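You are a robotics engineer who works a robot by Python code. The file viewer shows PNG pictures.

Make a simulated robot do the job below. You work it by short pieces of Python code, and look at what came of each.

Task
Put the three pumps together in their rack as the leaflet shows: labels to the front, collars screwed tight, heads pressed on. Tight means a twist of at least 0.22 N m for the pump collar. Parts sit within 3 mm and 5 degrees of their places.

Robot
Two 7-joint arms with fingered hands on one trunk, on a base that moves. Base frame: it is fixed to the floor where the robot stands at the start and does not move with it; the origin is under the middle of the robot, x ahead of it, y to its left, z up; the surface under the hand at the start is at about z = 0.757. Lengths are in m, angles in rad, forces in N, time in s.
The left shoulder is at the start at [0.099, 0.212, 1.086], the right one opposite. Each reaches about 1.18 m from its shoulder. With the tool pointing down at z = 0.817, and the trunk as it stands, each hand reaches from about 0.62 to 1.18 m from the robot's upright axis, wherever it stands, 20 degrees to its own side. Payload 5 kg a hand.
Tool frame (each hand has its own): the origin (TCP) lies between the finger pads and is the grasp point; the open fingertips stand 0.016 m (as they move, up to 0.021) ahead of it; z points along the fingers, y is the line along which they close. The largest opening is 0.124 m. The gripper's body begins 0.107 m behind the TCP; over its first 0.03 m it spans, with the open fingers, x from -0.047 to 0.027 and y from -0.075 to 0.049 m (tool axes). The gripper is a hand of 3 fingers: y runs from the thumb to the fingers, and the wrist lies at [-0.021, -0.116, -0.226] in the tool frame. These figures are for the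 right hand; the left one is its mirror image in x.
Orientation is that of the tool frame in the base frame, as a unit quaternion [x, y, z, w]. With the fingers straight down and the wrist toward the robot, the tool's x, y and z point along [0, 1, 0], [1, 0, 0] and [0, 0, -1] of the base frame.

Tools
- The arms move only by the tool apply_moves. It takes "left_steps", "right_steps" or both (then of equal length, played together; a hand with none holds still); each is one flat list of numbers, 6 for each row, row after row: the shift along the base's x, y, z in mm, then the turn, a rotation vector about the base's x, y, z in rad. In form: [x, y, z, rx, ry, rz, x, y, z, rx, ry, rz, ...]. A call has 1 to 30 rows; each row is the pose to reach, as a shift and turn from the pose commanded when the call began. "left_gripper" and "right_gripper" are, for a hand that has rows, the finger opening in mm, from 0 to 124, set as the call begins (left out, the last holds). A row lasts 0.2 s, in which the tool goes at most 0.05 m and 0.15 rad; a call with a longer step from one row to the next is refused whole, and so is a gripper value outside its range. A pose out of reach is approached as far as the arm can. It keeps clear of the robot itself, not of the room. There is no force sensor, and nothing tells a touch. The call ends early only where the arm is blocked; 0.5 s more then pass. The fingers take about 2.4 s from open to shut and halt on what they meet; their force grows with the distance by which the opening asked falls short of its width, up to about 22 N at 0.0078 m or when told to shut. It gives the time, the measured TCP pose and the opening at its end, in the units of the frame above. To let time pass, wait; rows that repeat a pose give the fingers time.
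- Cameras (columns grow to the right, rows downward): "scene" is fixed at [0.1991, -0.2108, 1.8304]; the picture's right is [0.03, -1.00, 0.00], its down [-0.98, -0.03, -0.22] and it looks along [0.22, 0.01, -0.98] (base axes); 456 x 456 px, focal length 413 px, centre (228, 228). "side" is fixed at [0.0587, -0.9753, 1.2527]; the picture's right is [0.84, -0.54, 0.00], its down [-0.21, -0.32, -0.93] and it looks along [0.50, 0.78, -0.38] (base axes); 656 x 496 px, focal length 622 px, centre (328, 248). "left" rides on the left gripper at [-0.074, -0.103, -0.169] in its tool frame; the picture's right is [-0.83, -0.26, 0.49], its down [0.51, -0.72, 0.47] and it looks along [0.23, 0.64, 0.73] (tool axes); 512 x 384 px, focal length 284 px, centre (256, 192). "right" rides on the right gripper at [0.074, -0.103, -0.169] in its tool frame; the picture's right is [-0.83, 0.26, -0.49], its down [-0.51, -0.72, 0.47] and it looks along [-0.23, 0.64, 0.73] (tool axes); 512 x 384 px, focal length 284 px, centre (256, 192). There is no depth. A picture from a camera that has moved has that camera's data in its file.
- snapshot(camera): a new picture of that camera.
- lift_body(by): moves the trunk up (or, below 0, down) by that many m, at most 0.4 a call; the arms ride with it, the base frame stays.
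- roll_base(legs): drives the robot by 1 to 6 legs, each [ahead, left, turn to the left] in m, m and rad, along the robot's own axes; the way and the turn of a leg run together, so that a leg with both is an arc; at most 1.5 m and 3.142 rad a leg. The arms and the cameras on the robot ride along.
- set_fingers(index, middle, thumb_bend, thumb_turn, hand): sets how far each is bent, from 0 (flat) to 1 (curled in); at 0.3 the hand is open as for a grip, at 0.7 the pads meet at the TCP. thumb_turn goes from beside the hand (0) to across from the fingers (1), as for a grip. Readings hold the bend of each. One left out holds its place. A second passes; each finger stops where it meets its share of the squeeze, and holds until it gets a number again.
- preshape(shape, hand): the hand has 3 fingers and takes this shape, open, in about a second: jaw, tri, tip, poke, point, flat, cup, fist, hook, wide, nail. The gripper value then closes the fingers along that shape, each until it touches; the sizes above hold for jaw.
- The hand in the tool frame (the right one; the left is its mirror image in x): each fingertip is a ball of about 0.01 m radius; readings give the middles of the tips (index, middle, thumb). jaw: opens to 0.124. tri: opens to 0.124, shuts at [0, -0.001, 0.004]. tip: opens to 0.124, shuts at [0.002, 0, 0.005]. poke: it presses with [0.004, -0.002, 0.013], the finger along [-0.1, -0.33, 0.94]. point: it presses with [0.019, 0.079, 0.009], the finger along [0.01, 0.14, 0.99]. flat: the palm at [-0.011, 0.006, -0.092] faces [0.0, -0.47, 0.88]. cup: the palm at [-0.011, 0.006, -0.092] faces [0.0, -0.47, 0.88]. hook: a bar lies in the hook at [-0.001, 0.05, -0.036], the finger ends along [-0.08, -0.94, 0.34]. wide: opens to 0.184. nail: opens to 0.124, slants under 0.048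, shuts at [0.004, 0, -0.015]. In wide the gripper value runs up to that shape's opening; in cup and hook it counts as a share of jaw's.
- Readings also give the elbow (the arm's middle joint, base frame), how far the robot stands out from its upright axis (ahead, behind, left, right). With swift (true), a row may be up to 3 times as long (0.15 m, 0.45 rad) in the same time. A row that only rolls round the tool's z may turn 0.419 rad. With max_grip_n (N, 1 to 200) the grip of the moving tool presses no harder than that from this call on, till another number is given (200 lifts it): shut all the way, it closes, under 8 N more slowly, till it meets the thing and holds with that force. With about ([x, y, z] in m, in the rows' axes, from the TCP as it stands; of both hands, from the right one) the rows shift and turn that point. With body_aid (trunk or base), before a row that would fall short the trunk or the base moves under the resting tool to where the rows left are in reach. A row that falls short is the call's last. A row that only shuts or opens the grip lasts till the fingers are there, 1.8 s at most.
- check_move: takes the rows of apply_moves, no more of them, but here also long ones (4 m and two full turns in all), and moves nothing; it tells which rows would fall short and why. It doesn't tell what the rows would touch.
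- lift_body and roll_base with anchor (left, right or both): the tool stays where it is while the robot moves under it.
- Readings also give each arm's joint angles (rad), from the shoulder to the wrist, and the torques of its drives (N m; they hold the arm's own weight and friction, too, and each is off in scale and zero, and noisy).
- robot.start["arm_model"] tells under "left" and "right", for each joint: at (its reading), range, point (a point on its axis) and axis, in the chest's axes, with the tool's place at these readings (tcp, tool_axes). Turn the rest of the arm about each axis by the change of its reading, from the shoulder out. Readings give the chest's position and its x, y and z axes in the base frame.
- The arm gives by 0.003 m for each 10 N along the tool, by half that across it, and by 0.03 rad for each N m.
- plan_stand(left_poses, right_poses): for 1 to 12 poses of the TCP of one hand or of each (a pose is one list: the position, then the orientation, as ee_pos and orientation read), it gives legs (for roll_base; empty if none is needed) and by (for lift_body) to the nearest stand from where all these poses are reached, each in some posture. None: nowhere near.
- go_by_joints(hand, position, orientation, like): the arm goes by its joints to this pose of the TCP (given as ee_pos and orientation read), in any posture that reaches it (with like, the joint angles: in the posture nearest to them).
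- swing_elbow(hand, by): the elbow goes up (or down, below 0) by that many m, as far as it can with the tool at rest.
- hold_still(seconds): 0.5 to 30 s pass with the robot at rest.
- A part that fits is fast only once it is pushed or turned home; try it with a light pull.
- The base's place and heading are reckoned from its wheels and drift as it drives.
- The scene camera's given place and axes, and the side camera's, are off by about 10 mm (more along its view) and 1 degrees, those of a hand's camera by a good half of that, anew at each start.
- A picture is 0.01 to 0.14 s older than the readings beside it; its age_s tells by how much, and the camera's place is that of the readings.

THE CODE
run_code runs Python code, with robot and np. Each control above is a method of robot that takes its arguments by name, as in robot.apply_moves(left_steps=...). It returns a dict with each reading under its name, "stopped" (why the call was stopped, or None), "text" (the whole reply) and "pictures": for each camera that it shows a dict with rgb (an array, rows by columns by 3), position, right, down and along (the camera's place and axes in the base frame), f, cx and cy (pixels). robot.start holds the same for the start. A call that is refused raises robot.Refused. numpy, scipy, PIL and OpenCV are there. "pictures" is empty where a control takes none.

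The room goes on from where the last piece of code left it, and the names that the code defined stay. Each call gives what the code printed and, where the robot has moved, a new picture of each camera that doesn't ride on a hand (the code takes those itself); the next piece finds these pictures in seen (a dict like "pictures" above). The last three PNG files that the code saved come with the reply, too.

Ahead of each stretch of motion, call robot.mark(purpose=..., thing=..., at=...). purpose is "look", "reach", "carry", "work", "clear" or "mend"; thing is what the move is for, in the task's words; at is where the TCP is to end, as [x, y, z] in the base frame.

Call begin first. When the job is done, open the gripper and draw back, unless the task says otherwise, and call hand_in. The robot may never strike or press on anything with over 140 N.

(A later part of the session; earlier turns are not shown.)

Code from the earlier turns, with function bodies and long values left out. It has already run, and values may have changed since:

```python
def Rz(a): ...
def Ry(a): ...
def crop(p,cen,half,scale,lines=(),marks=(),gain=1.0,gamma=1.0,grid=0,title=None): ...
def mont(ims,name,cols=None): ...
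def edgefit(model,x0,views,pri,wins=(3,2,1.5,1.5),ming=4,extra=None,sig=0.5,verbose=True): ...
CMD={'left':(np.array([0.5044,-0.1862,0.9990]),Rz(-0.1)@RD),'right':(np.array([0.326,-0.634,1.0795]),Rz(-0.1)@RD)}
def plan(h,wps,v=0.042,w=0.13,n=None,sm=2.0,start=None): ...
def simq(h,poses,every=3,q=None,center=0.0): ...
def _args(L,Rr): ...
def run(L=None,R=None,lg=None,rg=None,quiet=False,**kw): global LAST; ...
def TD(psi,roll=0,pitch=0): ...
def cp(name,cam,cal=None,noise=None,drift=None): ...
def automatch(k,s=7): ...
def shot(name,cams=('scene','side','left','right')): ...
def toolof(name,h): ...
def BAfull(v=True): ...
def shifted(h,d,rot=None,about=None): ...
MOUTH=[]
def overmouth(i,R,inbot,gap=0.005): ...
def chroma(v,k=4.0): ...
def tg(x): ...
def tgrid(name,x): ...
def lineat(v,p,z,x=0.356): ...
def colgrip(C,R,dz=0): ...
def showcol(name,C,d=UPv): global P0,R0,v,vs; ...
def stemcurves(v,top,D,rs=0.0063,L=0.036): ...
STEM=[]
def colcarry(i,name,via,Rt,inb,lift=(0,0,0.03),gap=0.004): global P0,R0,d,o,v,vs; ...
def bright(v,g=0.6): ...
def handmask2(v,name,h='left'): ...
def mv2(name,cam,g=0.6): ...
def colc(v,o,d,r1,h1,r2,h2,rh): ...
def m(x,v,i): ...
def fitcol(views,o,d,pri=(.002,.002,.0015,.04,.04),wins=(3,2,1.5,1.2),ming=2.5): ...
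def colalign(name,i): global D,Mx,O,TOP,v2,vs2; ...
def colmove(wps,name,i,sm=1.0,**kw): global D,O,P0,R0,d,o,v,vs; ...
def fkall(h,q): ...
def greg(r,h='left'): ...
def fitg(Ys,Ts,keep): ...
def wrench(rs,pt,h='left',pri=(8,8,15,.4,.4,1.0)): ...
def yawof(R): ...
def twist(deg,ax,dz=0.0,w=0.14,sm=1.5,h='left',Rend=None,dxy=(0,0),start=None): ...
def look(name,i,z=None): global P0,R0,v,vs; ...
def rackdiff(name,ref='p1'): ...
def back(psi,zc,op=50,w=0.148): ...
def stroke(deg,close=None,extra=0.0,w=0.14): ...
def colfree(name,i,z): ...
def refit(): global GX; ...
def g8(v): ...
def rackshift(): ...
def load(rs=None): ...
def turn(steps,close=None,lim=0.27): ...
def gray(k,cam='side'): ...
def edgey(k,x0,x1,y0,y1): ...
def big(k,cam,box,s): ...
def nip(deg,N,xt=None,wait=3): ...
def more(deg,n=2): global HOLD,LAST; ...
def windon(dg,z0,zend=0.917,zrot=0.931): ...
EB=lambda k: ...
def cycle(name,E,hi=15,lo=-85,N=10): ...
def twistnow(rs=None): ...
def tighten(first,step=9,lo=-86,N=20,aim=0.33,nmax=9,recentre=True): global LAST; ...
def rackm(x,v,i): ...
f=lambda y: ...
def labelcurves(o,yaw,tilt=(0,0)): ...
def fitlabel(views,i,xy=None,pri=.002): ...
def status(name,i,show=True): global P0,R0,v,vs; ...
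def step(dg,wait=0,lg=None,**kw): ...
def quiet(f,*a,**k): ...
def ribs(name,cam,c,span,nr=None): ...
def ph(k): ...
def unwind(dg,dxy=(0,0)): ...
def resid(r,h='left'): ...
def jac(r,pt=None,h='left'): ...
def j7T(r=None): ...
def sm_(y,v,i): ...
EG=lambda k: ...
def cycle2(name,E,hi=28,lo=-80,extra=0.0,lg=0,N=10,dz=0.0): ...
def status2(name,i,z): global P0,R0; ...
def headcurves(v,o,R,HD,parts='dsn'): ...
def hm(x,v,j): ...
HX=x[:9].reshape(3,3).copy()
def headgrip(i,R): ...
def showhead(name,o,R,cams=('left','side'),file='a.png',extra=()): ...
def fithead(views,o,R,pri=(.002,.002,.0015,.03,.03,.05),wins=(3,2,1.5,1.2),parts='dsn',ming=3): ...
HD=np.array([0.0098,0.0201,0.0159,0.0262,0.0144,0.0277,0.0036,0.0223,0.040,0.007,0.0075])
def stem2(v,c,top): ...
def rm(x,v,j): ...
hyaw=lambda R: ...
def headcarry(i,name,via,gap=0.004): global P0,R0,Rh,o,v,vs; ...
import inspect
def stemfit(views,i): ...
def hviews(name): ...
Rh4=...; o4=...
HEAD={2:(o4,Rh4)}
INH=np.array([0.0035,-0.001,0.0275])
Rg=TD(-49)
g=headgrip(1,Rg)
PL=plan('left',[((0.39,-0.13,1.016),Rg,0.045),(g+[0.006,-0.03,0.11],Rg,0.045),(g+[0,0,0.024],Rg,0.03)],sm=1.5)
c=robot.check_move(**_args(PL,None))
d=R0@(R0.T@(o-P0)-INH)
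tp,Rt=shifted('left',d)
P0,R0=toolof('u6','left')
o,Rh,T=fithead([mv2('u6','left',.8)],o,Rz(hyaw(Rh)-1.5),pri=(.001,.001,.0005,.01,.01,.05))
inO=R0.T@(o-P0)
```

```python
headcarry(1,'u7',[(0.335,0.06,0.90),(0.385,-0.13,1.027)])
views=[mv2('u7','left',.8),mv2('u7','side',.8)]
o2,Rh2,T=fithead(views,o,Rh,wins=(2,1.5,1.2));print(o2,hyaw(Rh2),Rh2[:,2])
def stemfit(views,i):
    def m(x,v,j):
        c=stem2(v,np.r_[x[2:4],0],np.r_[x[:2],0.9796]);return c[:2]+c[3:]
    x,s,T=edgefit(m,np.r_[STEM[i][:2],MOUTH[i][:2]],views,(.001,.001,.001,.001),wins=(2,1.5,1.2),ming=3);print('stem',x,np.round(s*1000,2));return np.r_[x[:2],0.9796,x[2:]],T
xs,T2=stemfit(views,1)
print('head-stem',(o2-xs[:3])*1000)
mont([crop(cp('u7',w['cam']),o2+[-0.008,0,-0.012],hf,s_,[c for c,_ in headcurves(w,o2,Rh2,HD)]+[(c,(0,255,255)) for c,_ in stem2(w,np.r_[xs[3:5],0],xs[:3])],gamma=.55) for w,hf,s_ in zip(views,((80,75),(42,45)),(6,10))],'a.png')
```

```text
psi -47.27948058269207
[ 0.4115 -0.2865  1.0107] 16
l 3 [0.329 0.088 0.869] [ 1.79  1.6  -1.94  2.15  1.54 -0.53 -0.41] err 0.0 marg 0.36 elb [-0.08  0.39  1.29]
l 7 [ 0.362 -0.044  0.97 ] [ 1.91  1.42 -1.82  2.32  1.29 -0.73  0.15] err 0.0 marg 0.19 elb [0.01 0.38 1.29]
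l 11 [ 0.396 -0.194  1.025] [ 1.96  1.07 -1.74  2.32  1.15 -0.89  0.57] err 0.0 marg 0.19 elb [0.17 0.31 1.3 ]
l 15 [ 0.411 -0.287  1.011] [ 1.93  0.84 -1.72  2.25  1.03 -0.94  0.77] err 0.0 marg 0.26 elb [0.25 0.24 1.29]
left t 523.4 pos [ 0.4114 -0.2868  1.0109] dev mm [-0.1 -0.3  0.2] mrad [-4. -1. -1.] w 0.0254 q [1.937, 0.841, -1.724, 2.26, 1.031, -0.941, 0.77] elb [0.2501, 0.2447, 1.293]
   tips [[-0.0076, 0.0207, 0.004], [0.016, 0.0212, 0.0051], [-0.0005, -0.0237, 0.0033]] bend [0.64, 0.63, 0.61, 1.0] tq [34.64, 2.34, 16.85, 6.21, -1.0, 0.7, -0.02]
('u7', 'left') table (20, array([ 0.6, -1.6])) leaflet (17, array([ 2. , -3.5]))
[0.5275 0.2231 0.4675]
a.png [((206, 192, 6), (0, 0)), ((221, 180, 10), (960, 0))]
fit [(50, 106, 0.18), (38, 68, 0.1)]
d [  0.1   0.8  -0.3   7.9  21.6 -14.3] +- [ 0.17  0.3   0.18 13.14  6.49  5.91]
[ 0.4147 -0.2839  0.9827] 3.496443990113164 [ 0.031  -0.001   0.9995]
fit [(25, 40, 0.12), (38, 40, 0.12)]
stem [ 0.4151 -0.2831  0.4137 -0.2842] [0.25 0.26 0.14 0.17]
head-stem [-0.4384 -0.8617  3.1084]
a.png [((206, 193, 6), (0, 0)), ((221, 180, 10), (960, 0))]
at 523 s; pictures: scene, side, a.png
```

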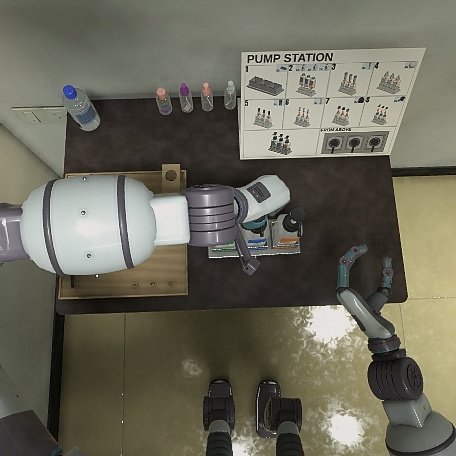

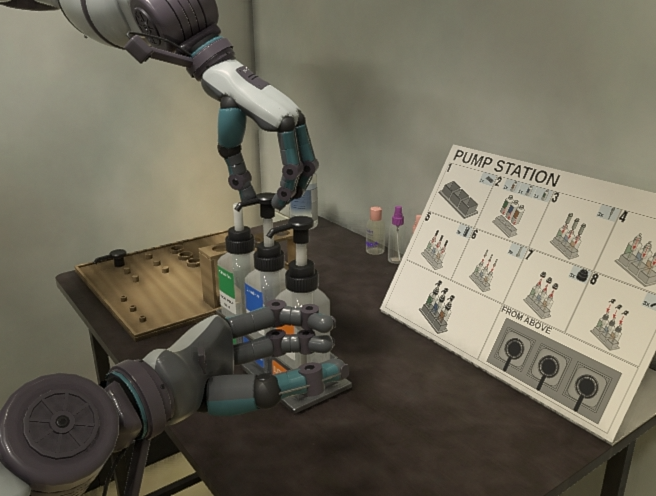

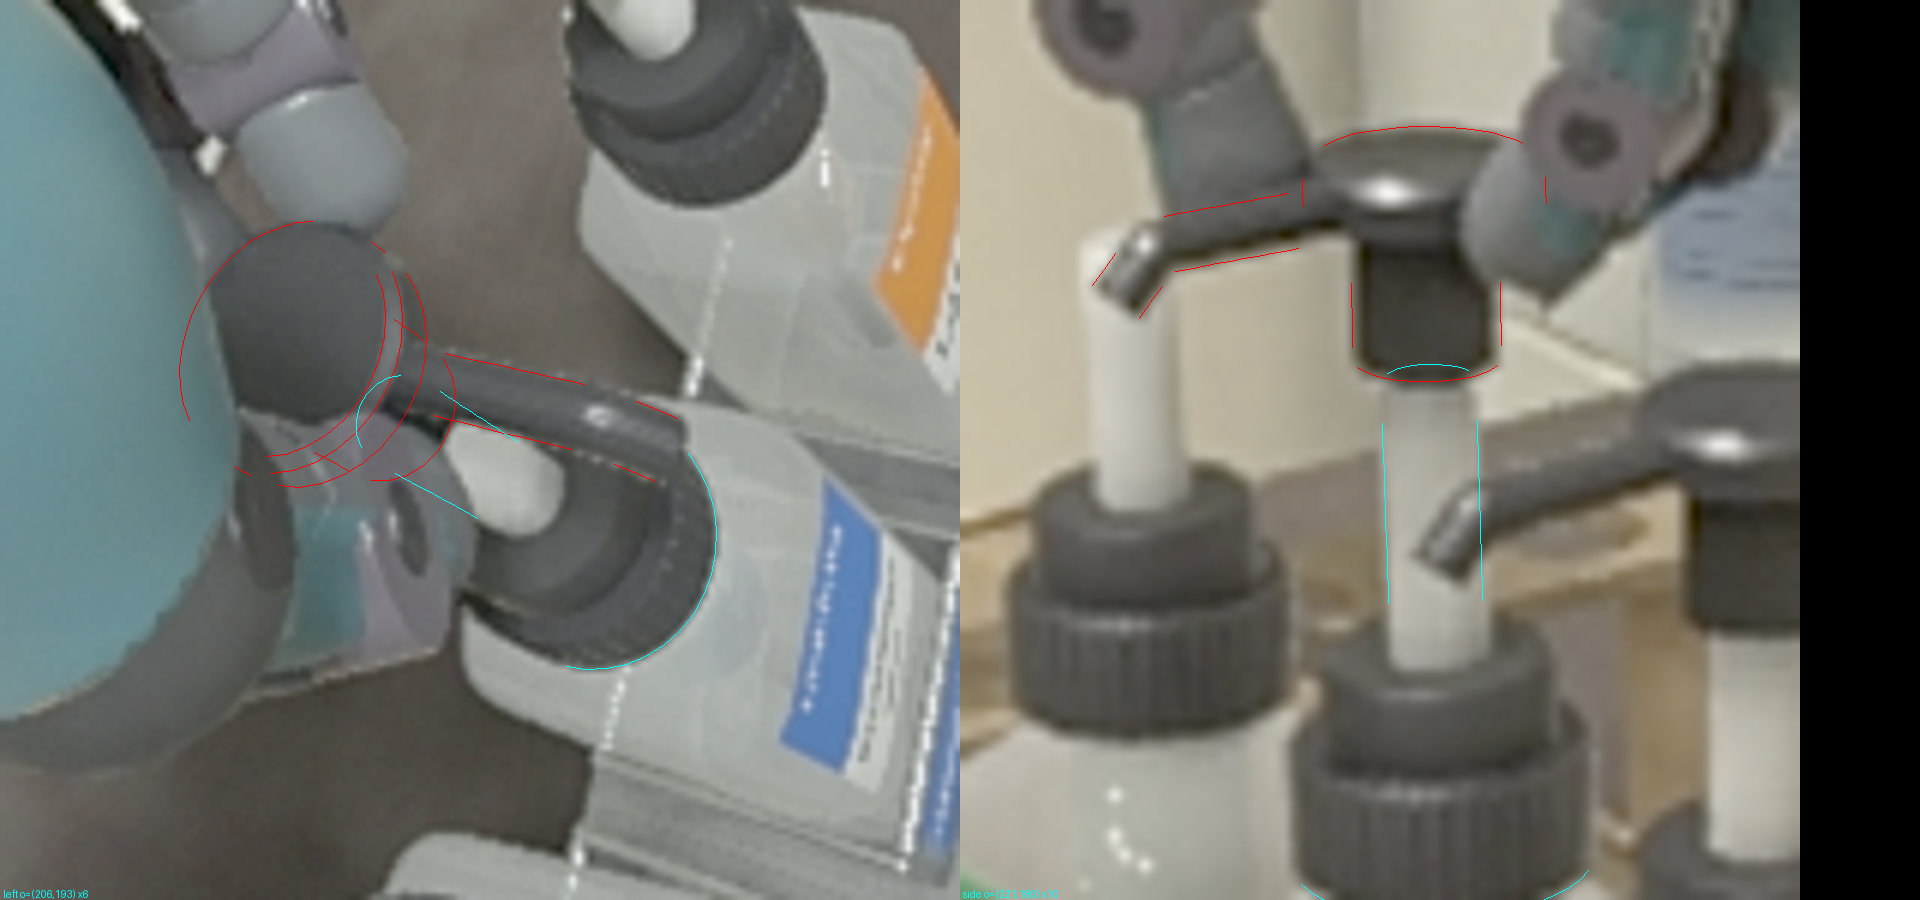

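```python
print('before',load()[0])
rot=Rz(0.8)@Ry(-1.3)
p1,Rt=shifted('left',[0.0001,0.0003,-0.002],rot,o2);tp=p1+[0,0,-0.007]
PL=plan('left',[(p1,Rt,0.002),(tp,Rt,0.0025)],sm=1)
robot.mark(purpose='work',thing='pump head',at=[float(x) for x in tp])
inO=R0.T@(o2-P0);inR=R0.T@Rh2
r=run(L=PL)
print(load()[0])
shot('u8',('scene','side','left'));automatch(('u8','left'));BAfull(None)
P0,R0=toolof('u8','left');print((P0-CMD['left'][0])*1000)
o=P0+R0@inO;Rh=R0@inR;print(o)
o2,Rh2,T=fithead([mv2('u8','left',.8),mv2('u8','side',.8)],o,Rh,wins=(2,1.5,1.2));print(o2,hyaw(Rh2),Rh2[:,2])
showhead('u8',o2,Rh2)
```

```text
before [-0.902   1.7864  1.831  -0.3092 -0.145   0.0258]
left t 524.7 pos [ 0.4097 -0.2862  1.004 ] dev mm [-1.3  0.1  2.4] mrad [-3. -2. -2.] w 0.0261 q [1.916, 0.843, -1.724, 2.272, 0.969, -0.948, 0.805] elb [0.2479, 0.2445, 1.285]
   tips [[-0.0085, 0.02, 0.0042], [0.0151, 0.0199, 0.004], [-0.0005, -0.0237, 0.0033]] bend [0.64, 0.63, 0.61, 1.0] tq [32.61, 2.2, 14.95, 6.13, -0.82, 0.21, -0.07]
[-0.4145  1.0595 -1.7542 -0.0423  0.0153  0.032 ]
('u8', 'left') table (17, array([ 0.4, -1.1])) leaflet (18, array([ 2.3, -3. ]))
[0.6201 0.2963 2.031 ]
[ 0.4149 -0.2836  0.9753]
fit [(48, 106, 0.21), (39, 68, 0.11)]
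d [  0.1  -0.1   0.9   5.7 -21.8  -7.1] +- [ 0.16  0.32  0.17 13.64  6.42  5.74]
[ 0.4151 -0.2837  0.9761] 3.8304740253801977 [-0.0141 -0.0061  0.9999]
a.png [((195, 192, 6), (0, 0)), ((220, 179, 12), (960, 0))]
at 525 s; pictures: scene, side, a.png
```

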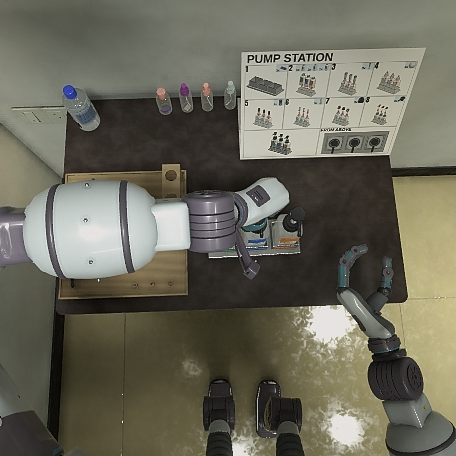

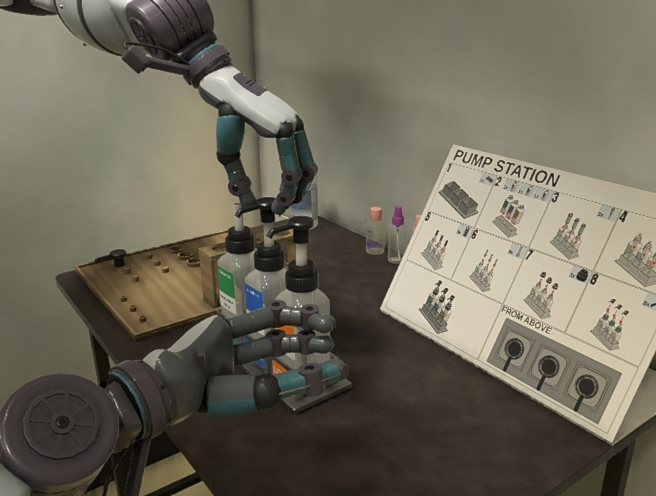

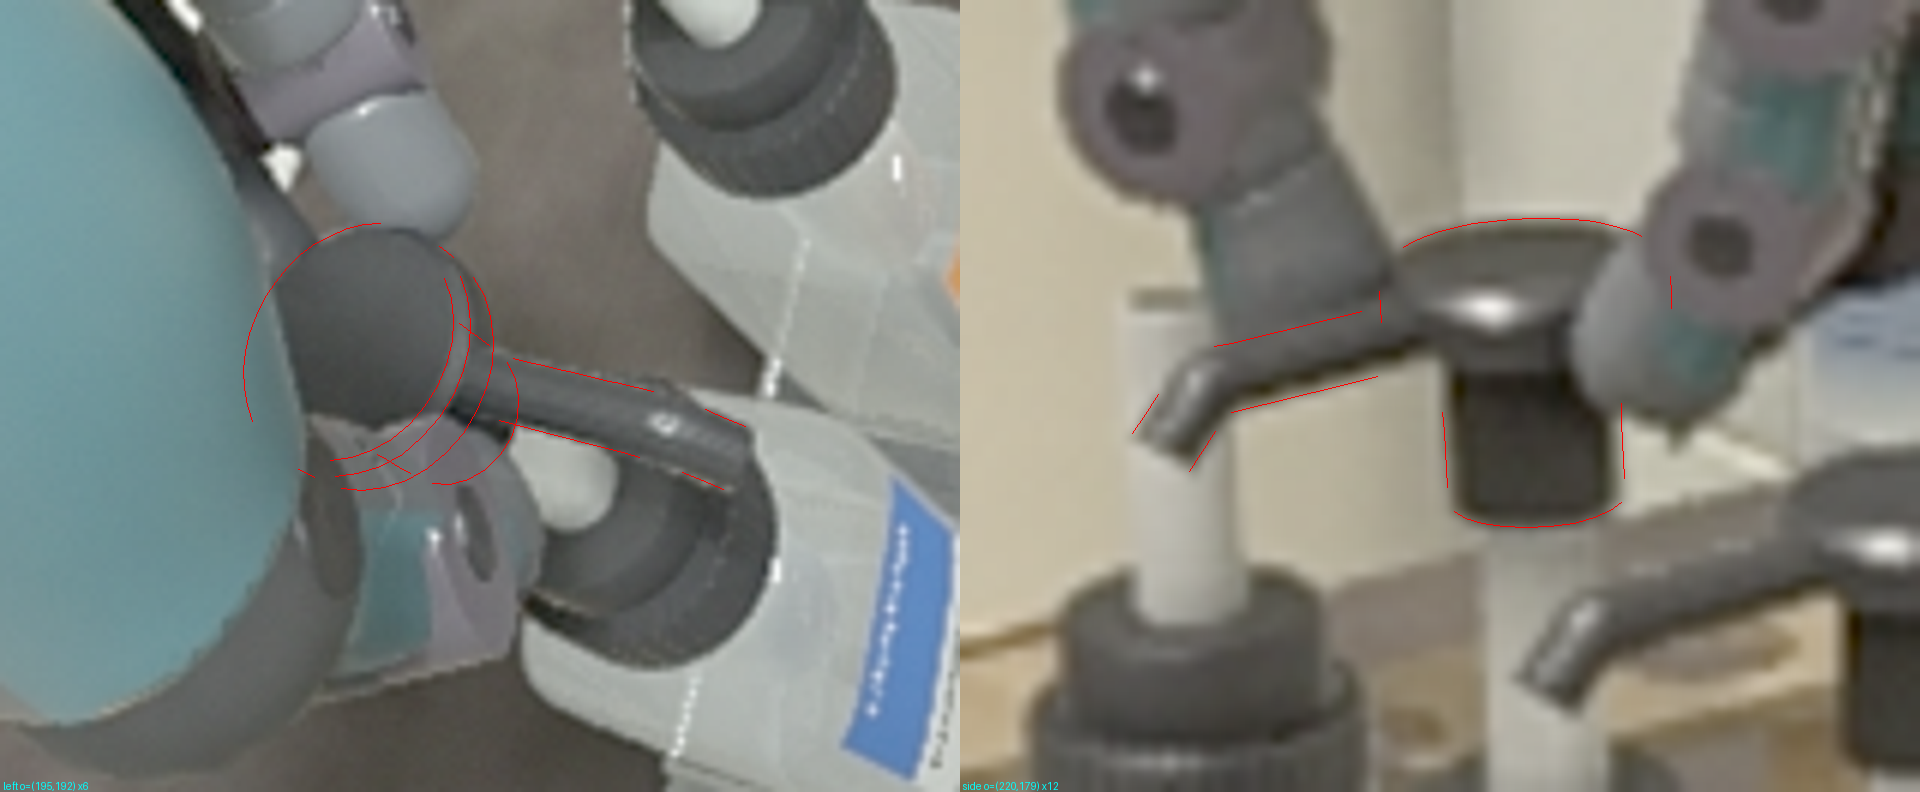

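```python
robot.mark(purpose='clear',thing='pump head',at=[float(x) for x in CMD['left'][0]+[0,0,0.03]])
r=run(L=[CMD['left']]*2,lg=32)
print(load()[0])
shot('u9',('scene','side','left'));automatch(('u9','left'));BAfull(None)
for z in (0.972,0.976):
    o3,Rh3,T=fithead([mv2('u9','left',.8),mv2('u9','side',.8)],np.r_[o2[:2],z],Rz(3.8),wins=(3,2,1.5,1.2));print(o3,hyaw(Rh3),Rh3[:,2])
showhead('u9',o3,Rh3)
```

```text
left t 526.3 pos [ 0.4107 -0.2848  1.002 ] dev mm [-0.3  1.5  0.4] mrad [-2.  0. -2.] w 0.0319 q [1.916, 0.843, -1.726, 2.272, 0.967, -0.948, 0.805] elb [0.2504, 0.2432, 1.2839]
   tips [[-0.0094, 0.0246, 0.0052], [0.0162, 0.0252, 0.0057], [-0.0001, -0.0255, 0.0034]] bend [0.6, 0.6, 0.6, 1.0] tq [35.29, 1.95, 16.0, 6.25, -0.96, 0.54, -0.1]
[-0.1198  0.9607  1.8743  0.0511  0.1712 -0.087 ]
('u9', 'left') table (18, array([-1.2, -0.9])) leaflet (18, array([ 0.2, -2.4]))
fit [(49, 106, 0.2), (42, 68, 0.12)]
d [ -0.3  -0.    4.    6.2  -4.  -13.6] +- [ 0.17  0.3   0.16 12.97  6.13  4.99]
[ 0.4148 -0.2837  0.976 ] 3.021625855209363 [-0.004  -0.0061  1.    ]
fit [(48, 106, 0.19), (42, 68, 0.13)]
d [ -0.3  -0.2   0.1  -2.3  -5.1 -12.7] +- [ 0.17  0.32  0.16 13.44  6.17  5.02]
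[ 0.4147 -0.2839  0.9761] 3.071373652428696 [-0.0051  0.0023  1.    ]
a.png [((195, 191, 6), (0, 0)), ((220, 179, 12), (960, 0))]
at 526 s; pictures: scene, side, a.png
```

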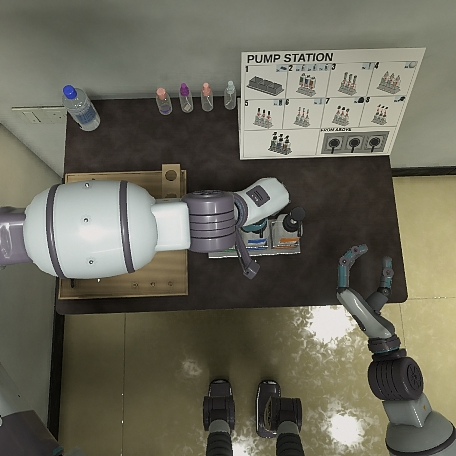

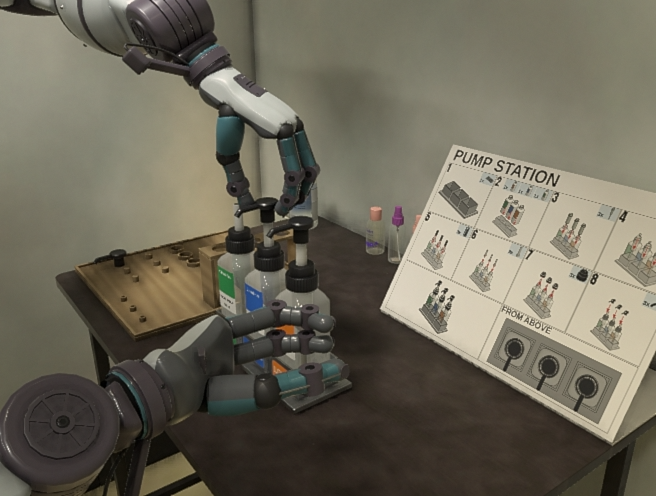

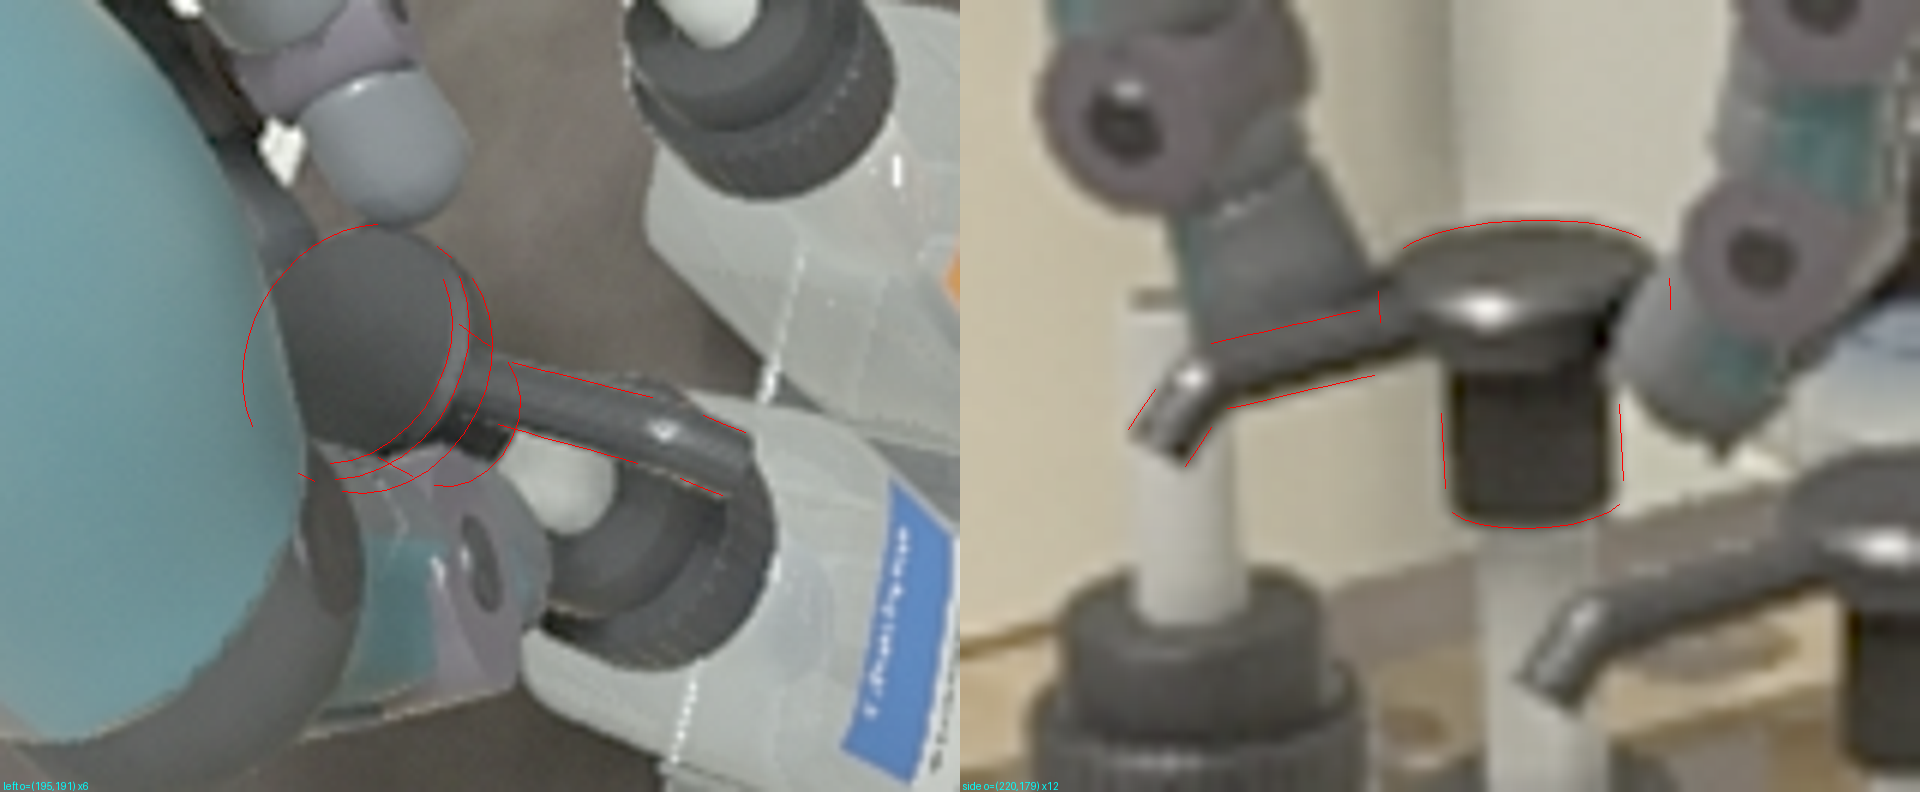

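```python
HEAD[1]=(o3,Rh3)
Rg=TD(-49);g=headgrip(0,Rg);print(g)
p0=CMD['left'][0]
PL=plan('left',[(p0+[0,0,0.034],None,0.016),((0.392,-0.14,1.022),Rg,0.045),(g+[0.008,-0.04,0.11],Rg,0.045),(g+[0,0,0.024],Rg,0.03)],sm=1.2)
print(len(PL));simq('left',PL,3);print(np.round([p for p,_ in PL[:5]],4))
c=robot.check_move(**_args(PL,None));assert 'every row' in c['text'],c['text']
```

```text
[0.3174 0.1725 0.792 ]
17
l 2 [ 0.409 -0.274  1.033] [ 1.97  0.87 -1.71  2.29  1.05 -0.96  0.77] err 0.0 marg 0.22 elb [0.24 0.25 1.3 ]
l 5 [ 0.393 -0.148  1.022] [ 1.99  1.18 -1.76  2.33  1.24 -0.84  0.4 ] err 0.0 marg 0.19 elb [0.12 0.34 1.3 ]
l 8 [ 0.365 -0.029  0.973] [ 1.94  1.45 -1.83  2.3   1.38 -0.73  0.03] err 0.0 marg 0.21 elb [0.   0.38 1.29]
l 11 [0.336 0.088 0.921] [ 1.88  1.64 -1.89  2.18  1.62 -0.65 -0.44] err 0.0 marg 0.33 elb [-0.09  0.39  1.29]
l 14 [0.321 0.156 0.853] [ 1.82  1.66 -1.98  2.04  1.81 -0.55 -0.77] err 0.0 marg 0.47 elb [-0.11  0.39  1.29]
l 16 [0.317 0.173 0.816] [ 1.8   1.64 -2.03  1.97  1.9  -0.49 -0.89] err 0.0 marg 0.53 elb [-0.09  0.39  1.28]
[[ 0.411  -0.2863  1.008 ]
 [ 0.411  -0.2863  1.0232]
 [ 0.4094 -0.2741  1.0332]
 [ 0.4042 -0.2341  1.0307]
 [ 0.3986 -0.1908  1.0267]]
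at 526 s; pictures: scene, side
```

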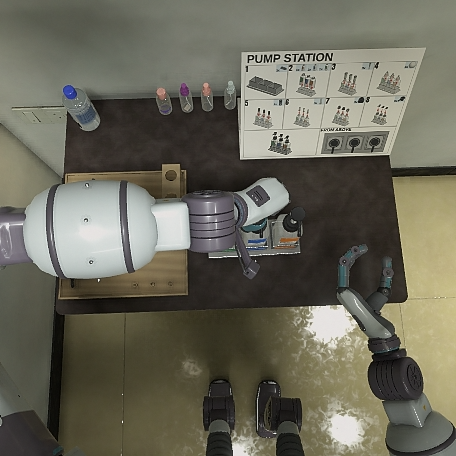

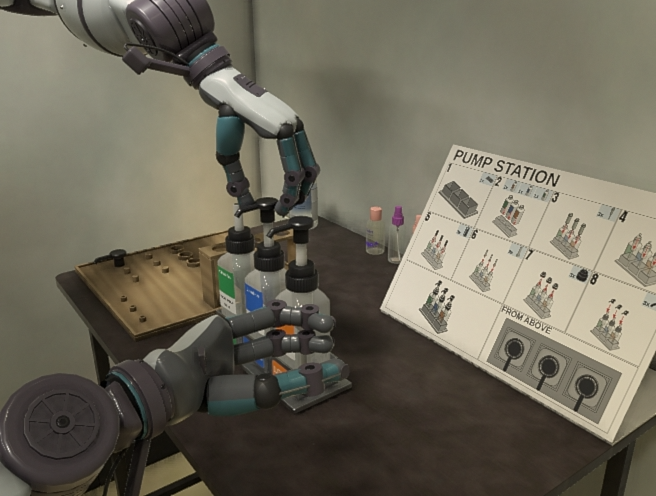

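```python
PL=plan('left',[(p0+[0,0,0.04],None,0.014),((0.392,-0.14,1.024),Rg,0.045),(g+[0.008,-0.04,0.11],Rg,0.045),(g+[0,0,0.024],Rg,0.03)],sm=1.2)
print(np.round([p for p,_ in PL[:5]],4))
robot.mark(purpose='reach',thing='pump head',at=[float(x) for x in g])
r=run(L=PL)
shot('v1',('scene','side','left'));automatch(('v1','left'));BAfull(None)
P0,R0=toolof('v1','left');print((P0-CMD['left'][0])*1000)
o,Rh,T=fithead([mv2('v1','left',.8)],np.r_[HX[0,:2],0.7655],Rz(HX[0,2]),pri=(.002,.002,.0003,1e-5,1e-5,.05));print(o,hyaw(Rh),R0.T@(o-P0))
showhead('v1',o,Rh)
mont([crop(cp('v1','side'),HEAD[1][0]+[0,-0.04,0],(60,36),8,[c for k in(1,2) for c,_ in headcurves(cp('v1','side'),*HEAD[k],HD)],gamma=.55),crop(cp('v1','scene'),HEAD[1][0]+[-0.01,-0.04,0.02],(40,28),12,[c for k in(1,2) for c,_ in headcurves(cp('v1','scene'),*HEAD[k],HD)],gamma=.55)],'b.png')
```

```text
[[ 0.411  -0.2863  1.0071]
 [ 0.411  -0.2863  1.0201]
 [ 0.411  -0.2862  1.0336]
 [ 0.4086 -0.2678  1.039 ]
 [ 0.4032 -0.2262  1.0344]]
left t 530.3 pos [0.3168 0.1728 0.817 ] dev mm [-0.6  0.3  1. ] mrad [-4.  0. -1.] w 0.0325 q [1.648, 1.635, -1.887, 1.972, 1.929, -0.482, -0.916] elb [-0.0945, 0.3894, 1.2846]
   tips [[-0.0094, 0.0246, 0.0052], [0.0164, 0.0257, 0.0051], [0.0008, -0.0264, 0.0037]] bend [0.6, 0.6, 0.6, 1.0] tq [14.72, 11.94, 14.41, 7.39, 0.16, 0.43, -0.11]
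('v1', 'left') table (0, None) leaflet (0, None)
[1.2371 0.8267 0.292 ]
fit [(62, 106, 0.12)]
d [ 1.1 -0.  -0.   0.   0.  -9.6] +- [0.19 0.14 0.29 0.01 0.01 4.26]
[0.3207 0.1762 0.7655] 3.422454443426337 [ 0.0036 -0.001   0.0508]
a.png [((208, 201, 6), (0, 0)), ((73, 227, 12), (960, 0))]
b.png [((223, 193, 8), (0, 0)), ((239, 192, 12), (960, 0))]
at 530 s; pictures: scene, side, a.png, b.png
```

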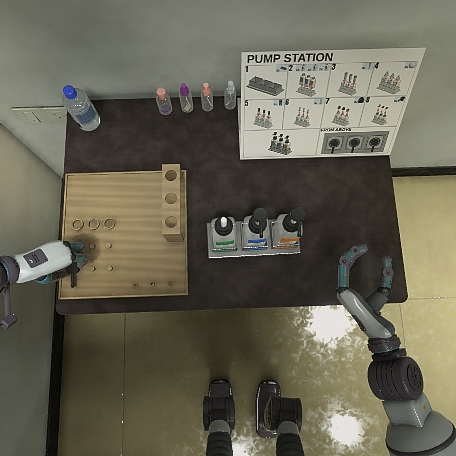

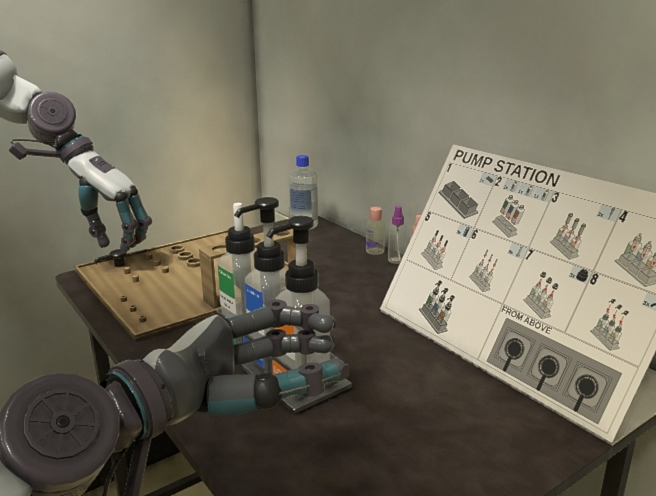

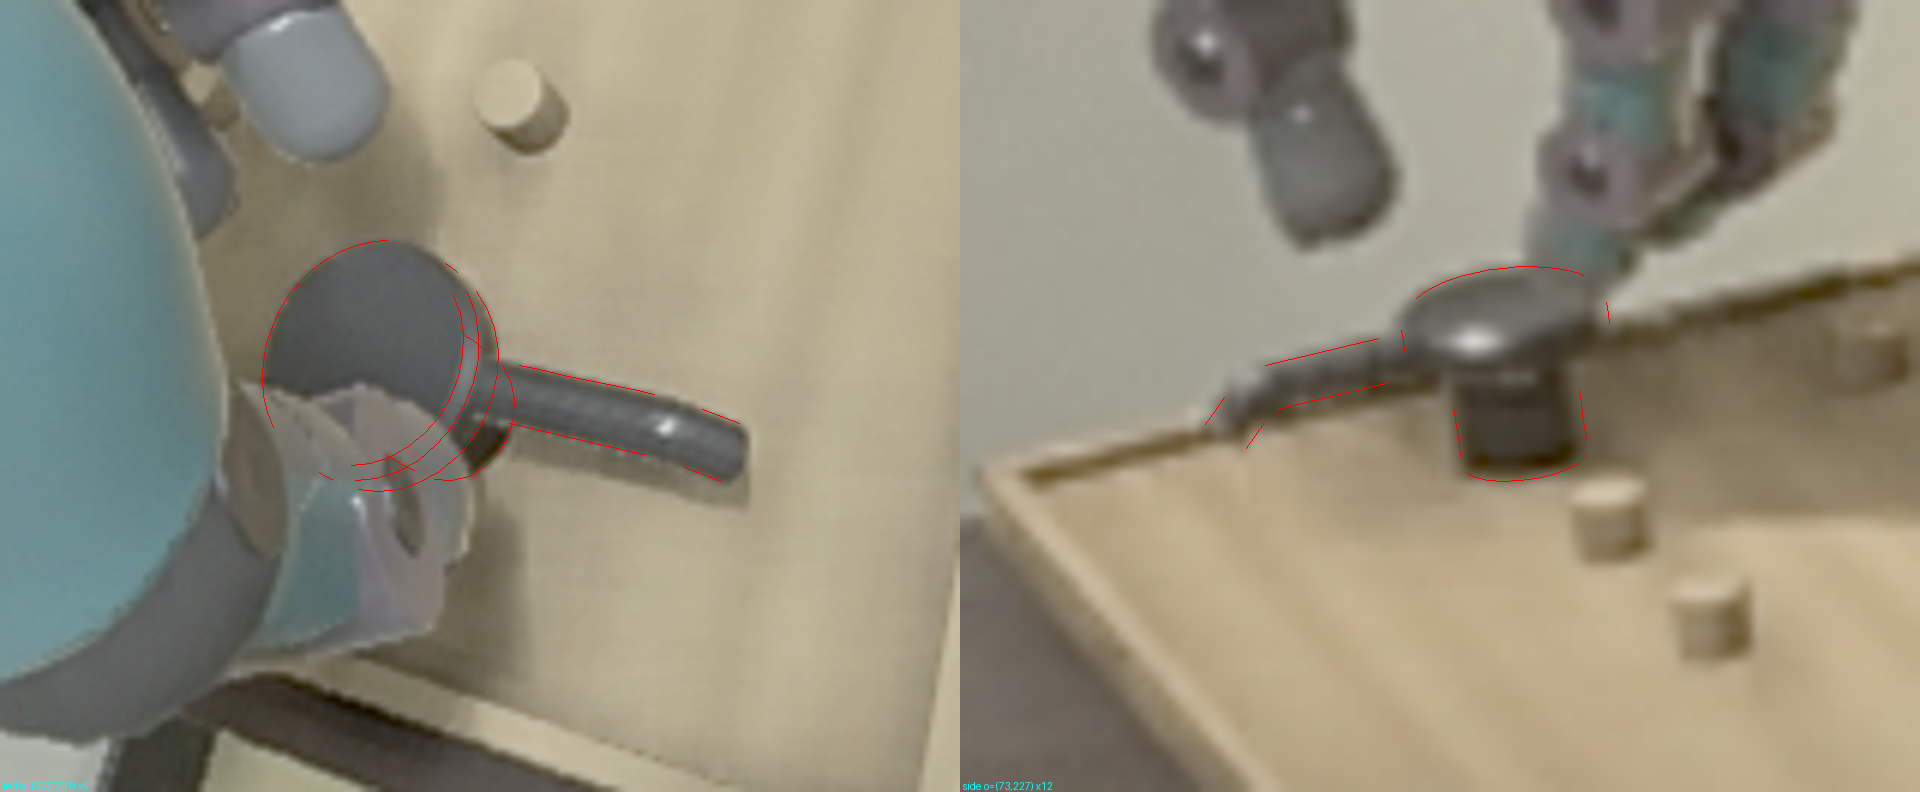

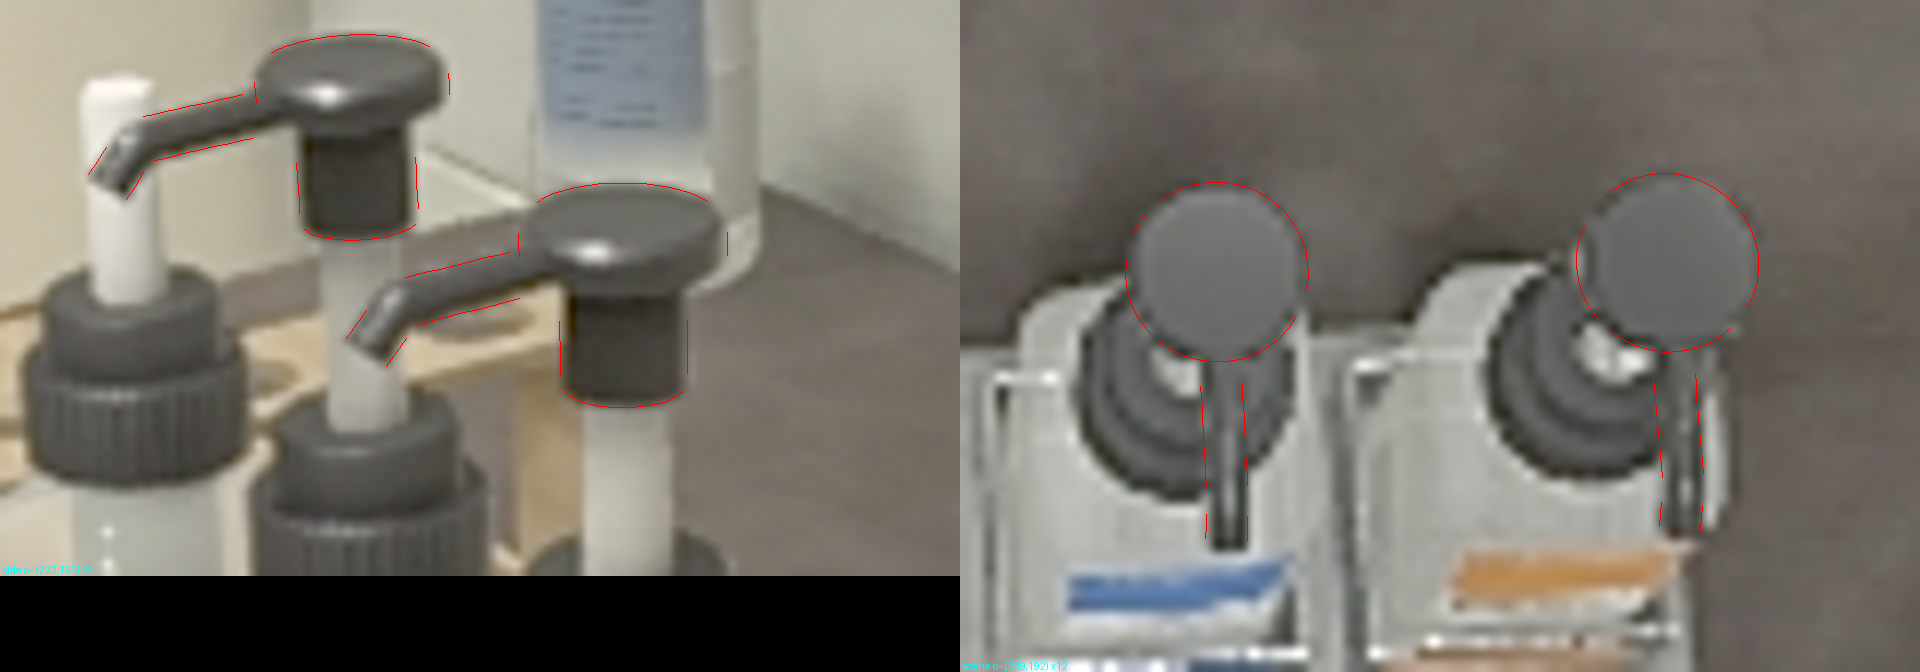

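```python
d=R0@(R0.T@(o-P0)-INH);print(d*1000)
tp,Rt=shifted('left',d)
r=run(L=plan('left',[(tp,Rt,0.009)],sm=1),quiet=True)
r=run(L=[CMD['left']]*3,lg=16,max_grip_n=9)
shot('v2',('scene','side','left'));automatch(('v2','left'));BAfull(None)
P0,R0=toolof('v2','left');print((P0-CMD['left'][0])*1000)
o,Rh,T=fithead([mv2('v2','left',.8)],o,Rz(hyaw(Rh)-1.0),pri=(.001,.001,.0005,.01,.01,.05));print(o,hyaw(Rh),Rh[:,2])
inO=R0.T@(o-P0);inR=R0.T@Rh;print(inO)
showhead('v2',o,Rh)
```

```text
[  0.0471  -0.05   -23.2942]
left t 533.1 pos [0.3173 0.1724 0.7932] dev mm [-0.1 -0.1  0.5] mrad [-3.  1. -1.] w 0.0259 q [1.618, 1.606, -1.904, 1.944, 1.95, -0.438, -0.948] elb [-0.078, 0.3915, 1.2785]
   tips [[-0.0081, 0.0204, 0.004], [0.0163, 0.0215, 0.0047], [0.0005, -0.0243, 0.0032]] bend [0.64, 0.63, 0.61, 1.0] tq [15.31, 11.99, 14.13, 7.98, 0.31, 0.37, 0.02]
('v2', 'left') table (0, None) leaflet (0, None)
[1.0668 0.3678 0.7621]
fit [(49, 106, 0.11)]
d [ 1.5 -0.8  0.3 -2.7  9.9 -3.8] +- [0.4  0.26 0.46 8.31 8.2  5.25]
[0.3221 0.1754 0.7658] 2.205972869859884 [0.0099 0.0027 0.9999]
[0.0045 0.0004 0.0277]
a.png [((194, 192, 6), (0, 0)), ((74, 226, 12), (960, 0))]
at 533 s; pictures: scene, side, a.png
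```

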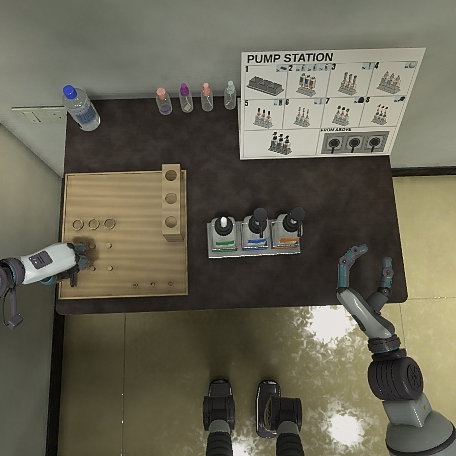

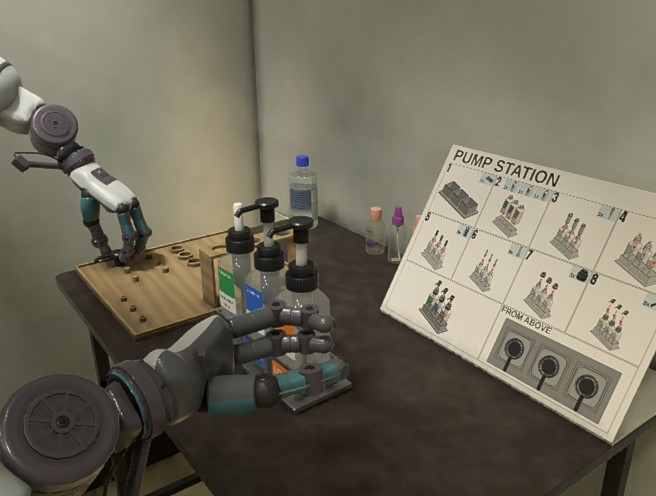

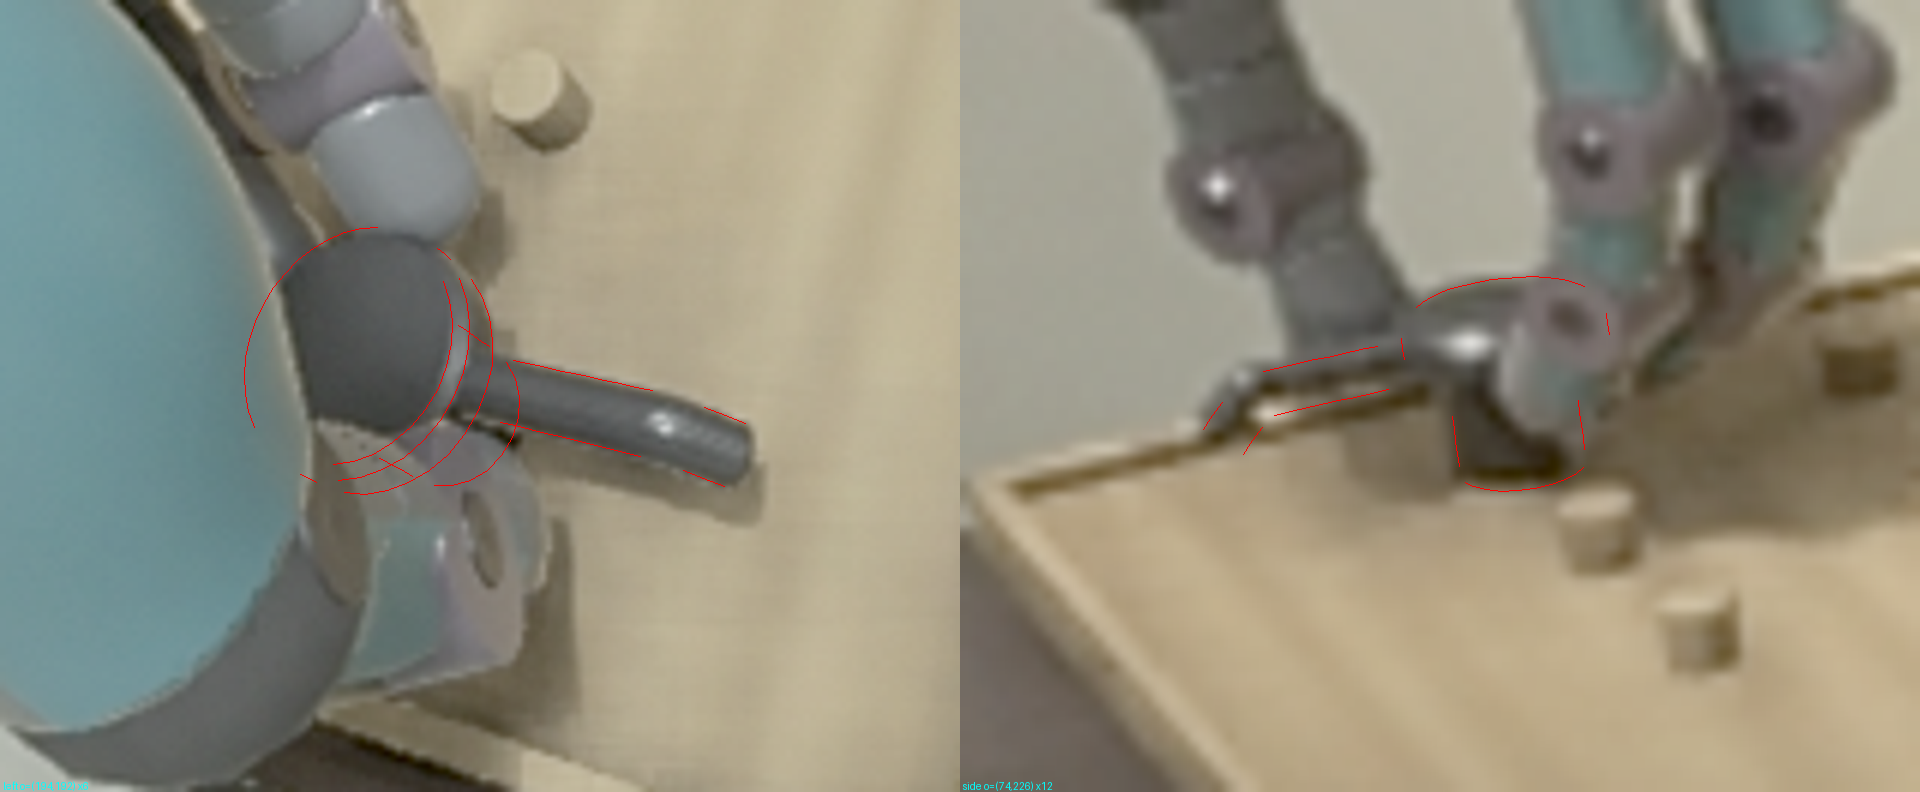

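```python
headcarry(0,'v3',[(0.335,0.09,0.90),(0.388,-0.125,1.022)])
views=[mv2('v3','left',.8),mv2('v3','side',.8)]
o2,Rh2,T=fithead(views,o,Rh,wins=(2,1.5,1.2));print(o2,hyaw(Rh2),Rh2[:,2])
xs,T2=stemfit(views,0)
print('head-stem',(o2-xs[:3])*1000,(o2-STEM[0])*1000)
mont([crop(cp('v3',w['cam']),o2+[-0.008,0,-0.012],hf,s_,[c for c,_ in headcurves(w,o2,Rh2,HD)]+[(c,(0,255,255)) for c,_ in stem2(w,np.r_[xs[3:5],0],xs[:3])],gamma=.55) for w,hf,s_ in zip(views,((80,75),(42,45)),(6,10))],'a.png')
```

```text
psi -46.91779421912576
[ 0.4032 -0.2104  1.0103] 15
l 3 [0.327 0.128 0.864] [ 1.67  1.64 -1.81  2.09  1.71 -0.54 -0.61] err 0.0 marg 0.42 elb [-0.1   0.39  1.29]
l 7 [ 0.36  -0.01   0.957] [ 1.77  1.49 -1.68  2.29  1.35 -0.72  0.02] err 0.0 marg 0.22 elb [-0.02  0.38  1.28]
l 11 [ 0.394 -0.16   1.022] [ 1.86  1.16 -1.6   2.33  1.2  -0.92  0.46] err 0.0 marg 0.18 elb [0.13 0.33 1.28]
l 14 [ 0.403 -0.21   1.01 ] [ 1.84  1.03 -1.61  2.31  1.1  -0.95  0.58] err 0.0 marg 0.21 elb [0.18 0.3  1.27]
left t 536.5 pos [ 0.4037 -0.2095  1.0111] dev mm [0.5 0.9 0.8] mrad [ 3. -1.  2.] w 0.0238 q [1.833, 1.028, -1.6, 2.307, 1.101, -0.955, 0.585] elb [0.1821, 0.3001, 1.2654]
   tips [[-0.0094, 0.0199, 0.0053], [0.0163, 0.0215, 0.0047], [0.0001, -0.0246, 0.0031]] bend [0.64, 0.63, 0.62, 1.0] tq [30.5, 3.85, 16.16, 6.67, -0.9, 0.84, 0.01]
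('v3', 'left') table (20, array([-0.8, -1.8])) leaflet (31, array([-0.7, -3.4]))
[1.1557 0.2448 0.5347]
a.png [((204, 193, 6), (0, 0)), ((192, 166, 10), (960, 0))]
fit [(51, 106, 0.13), (35, 68, 0.11)]
d [ -0.5  -0.5  -0.1 -24.6  14.  -35.7] +- [ 0.17  0.29  0.18 12.52  6.69  5.16]
[ 0.4075 -0.2077  0.983 ] 2.3002990321697205 [0.022  0.0218 0.9995]
fit [(25, 40, 0.14), (35, 40, 0.19)]
stem [ 0.4077 -0.2053  0.4072 -0.2064] [0.28 0.27 0.15 0.17]
head-stem [-0.248  -2.4272  3.4188] [ 0.5149 -0.8414  3.4217]
a.png [((205, 192, 6), (0, 0)), ((191, 166, 10), (960, 0))]
at 536 s; pictures: scene, side, a.png
```

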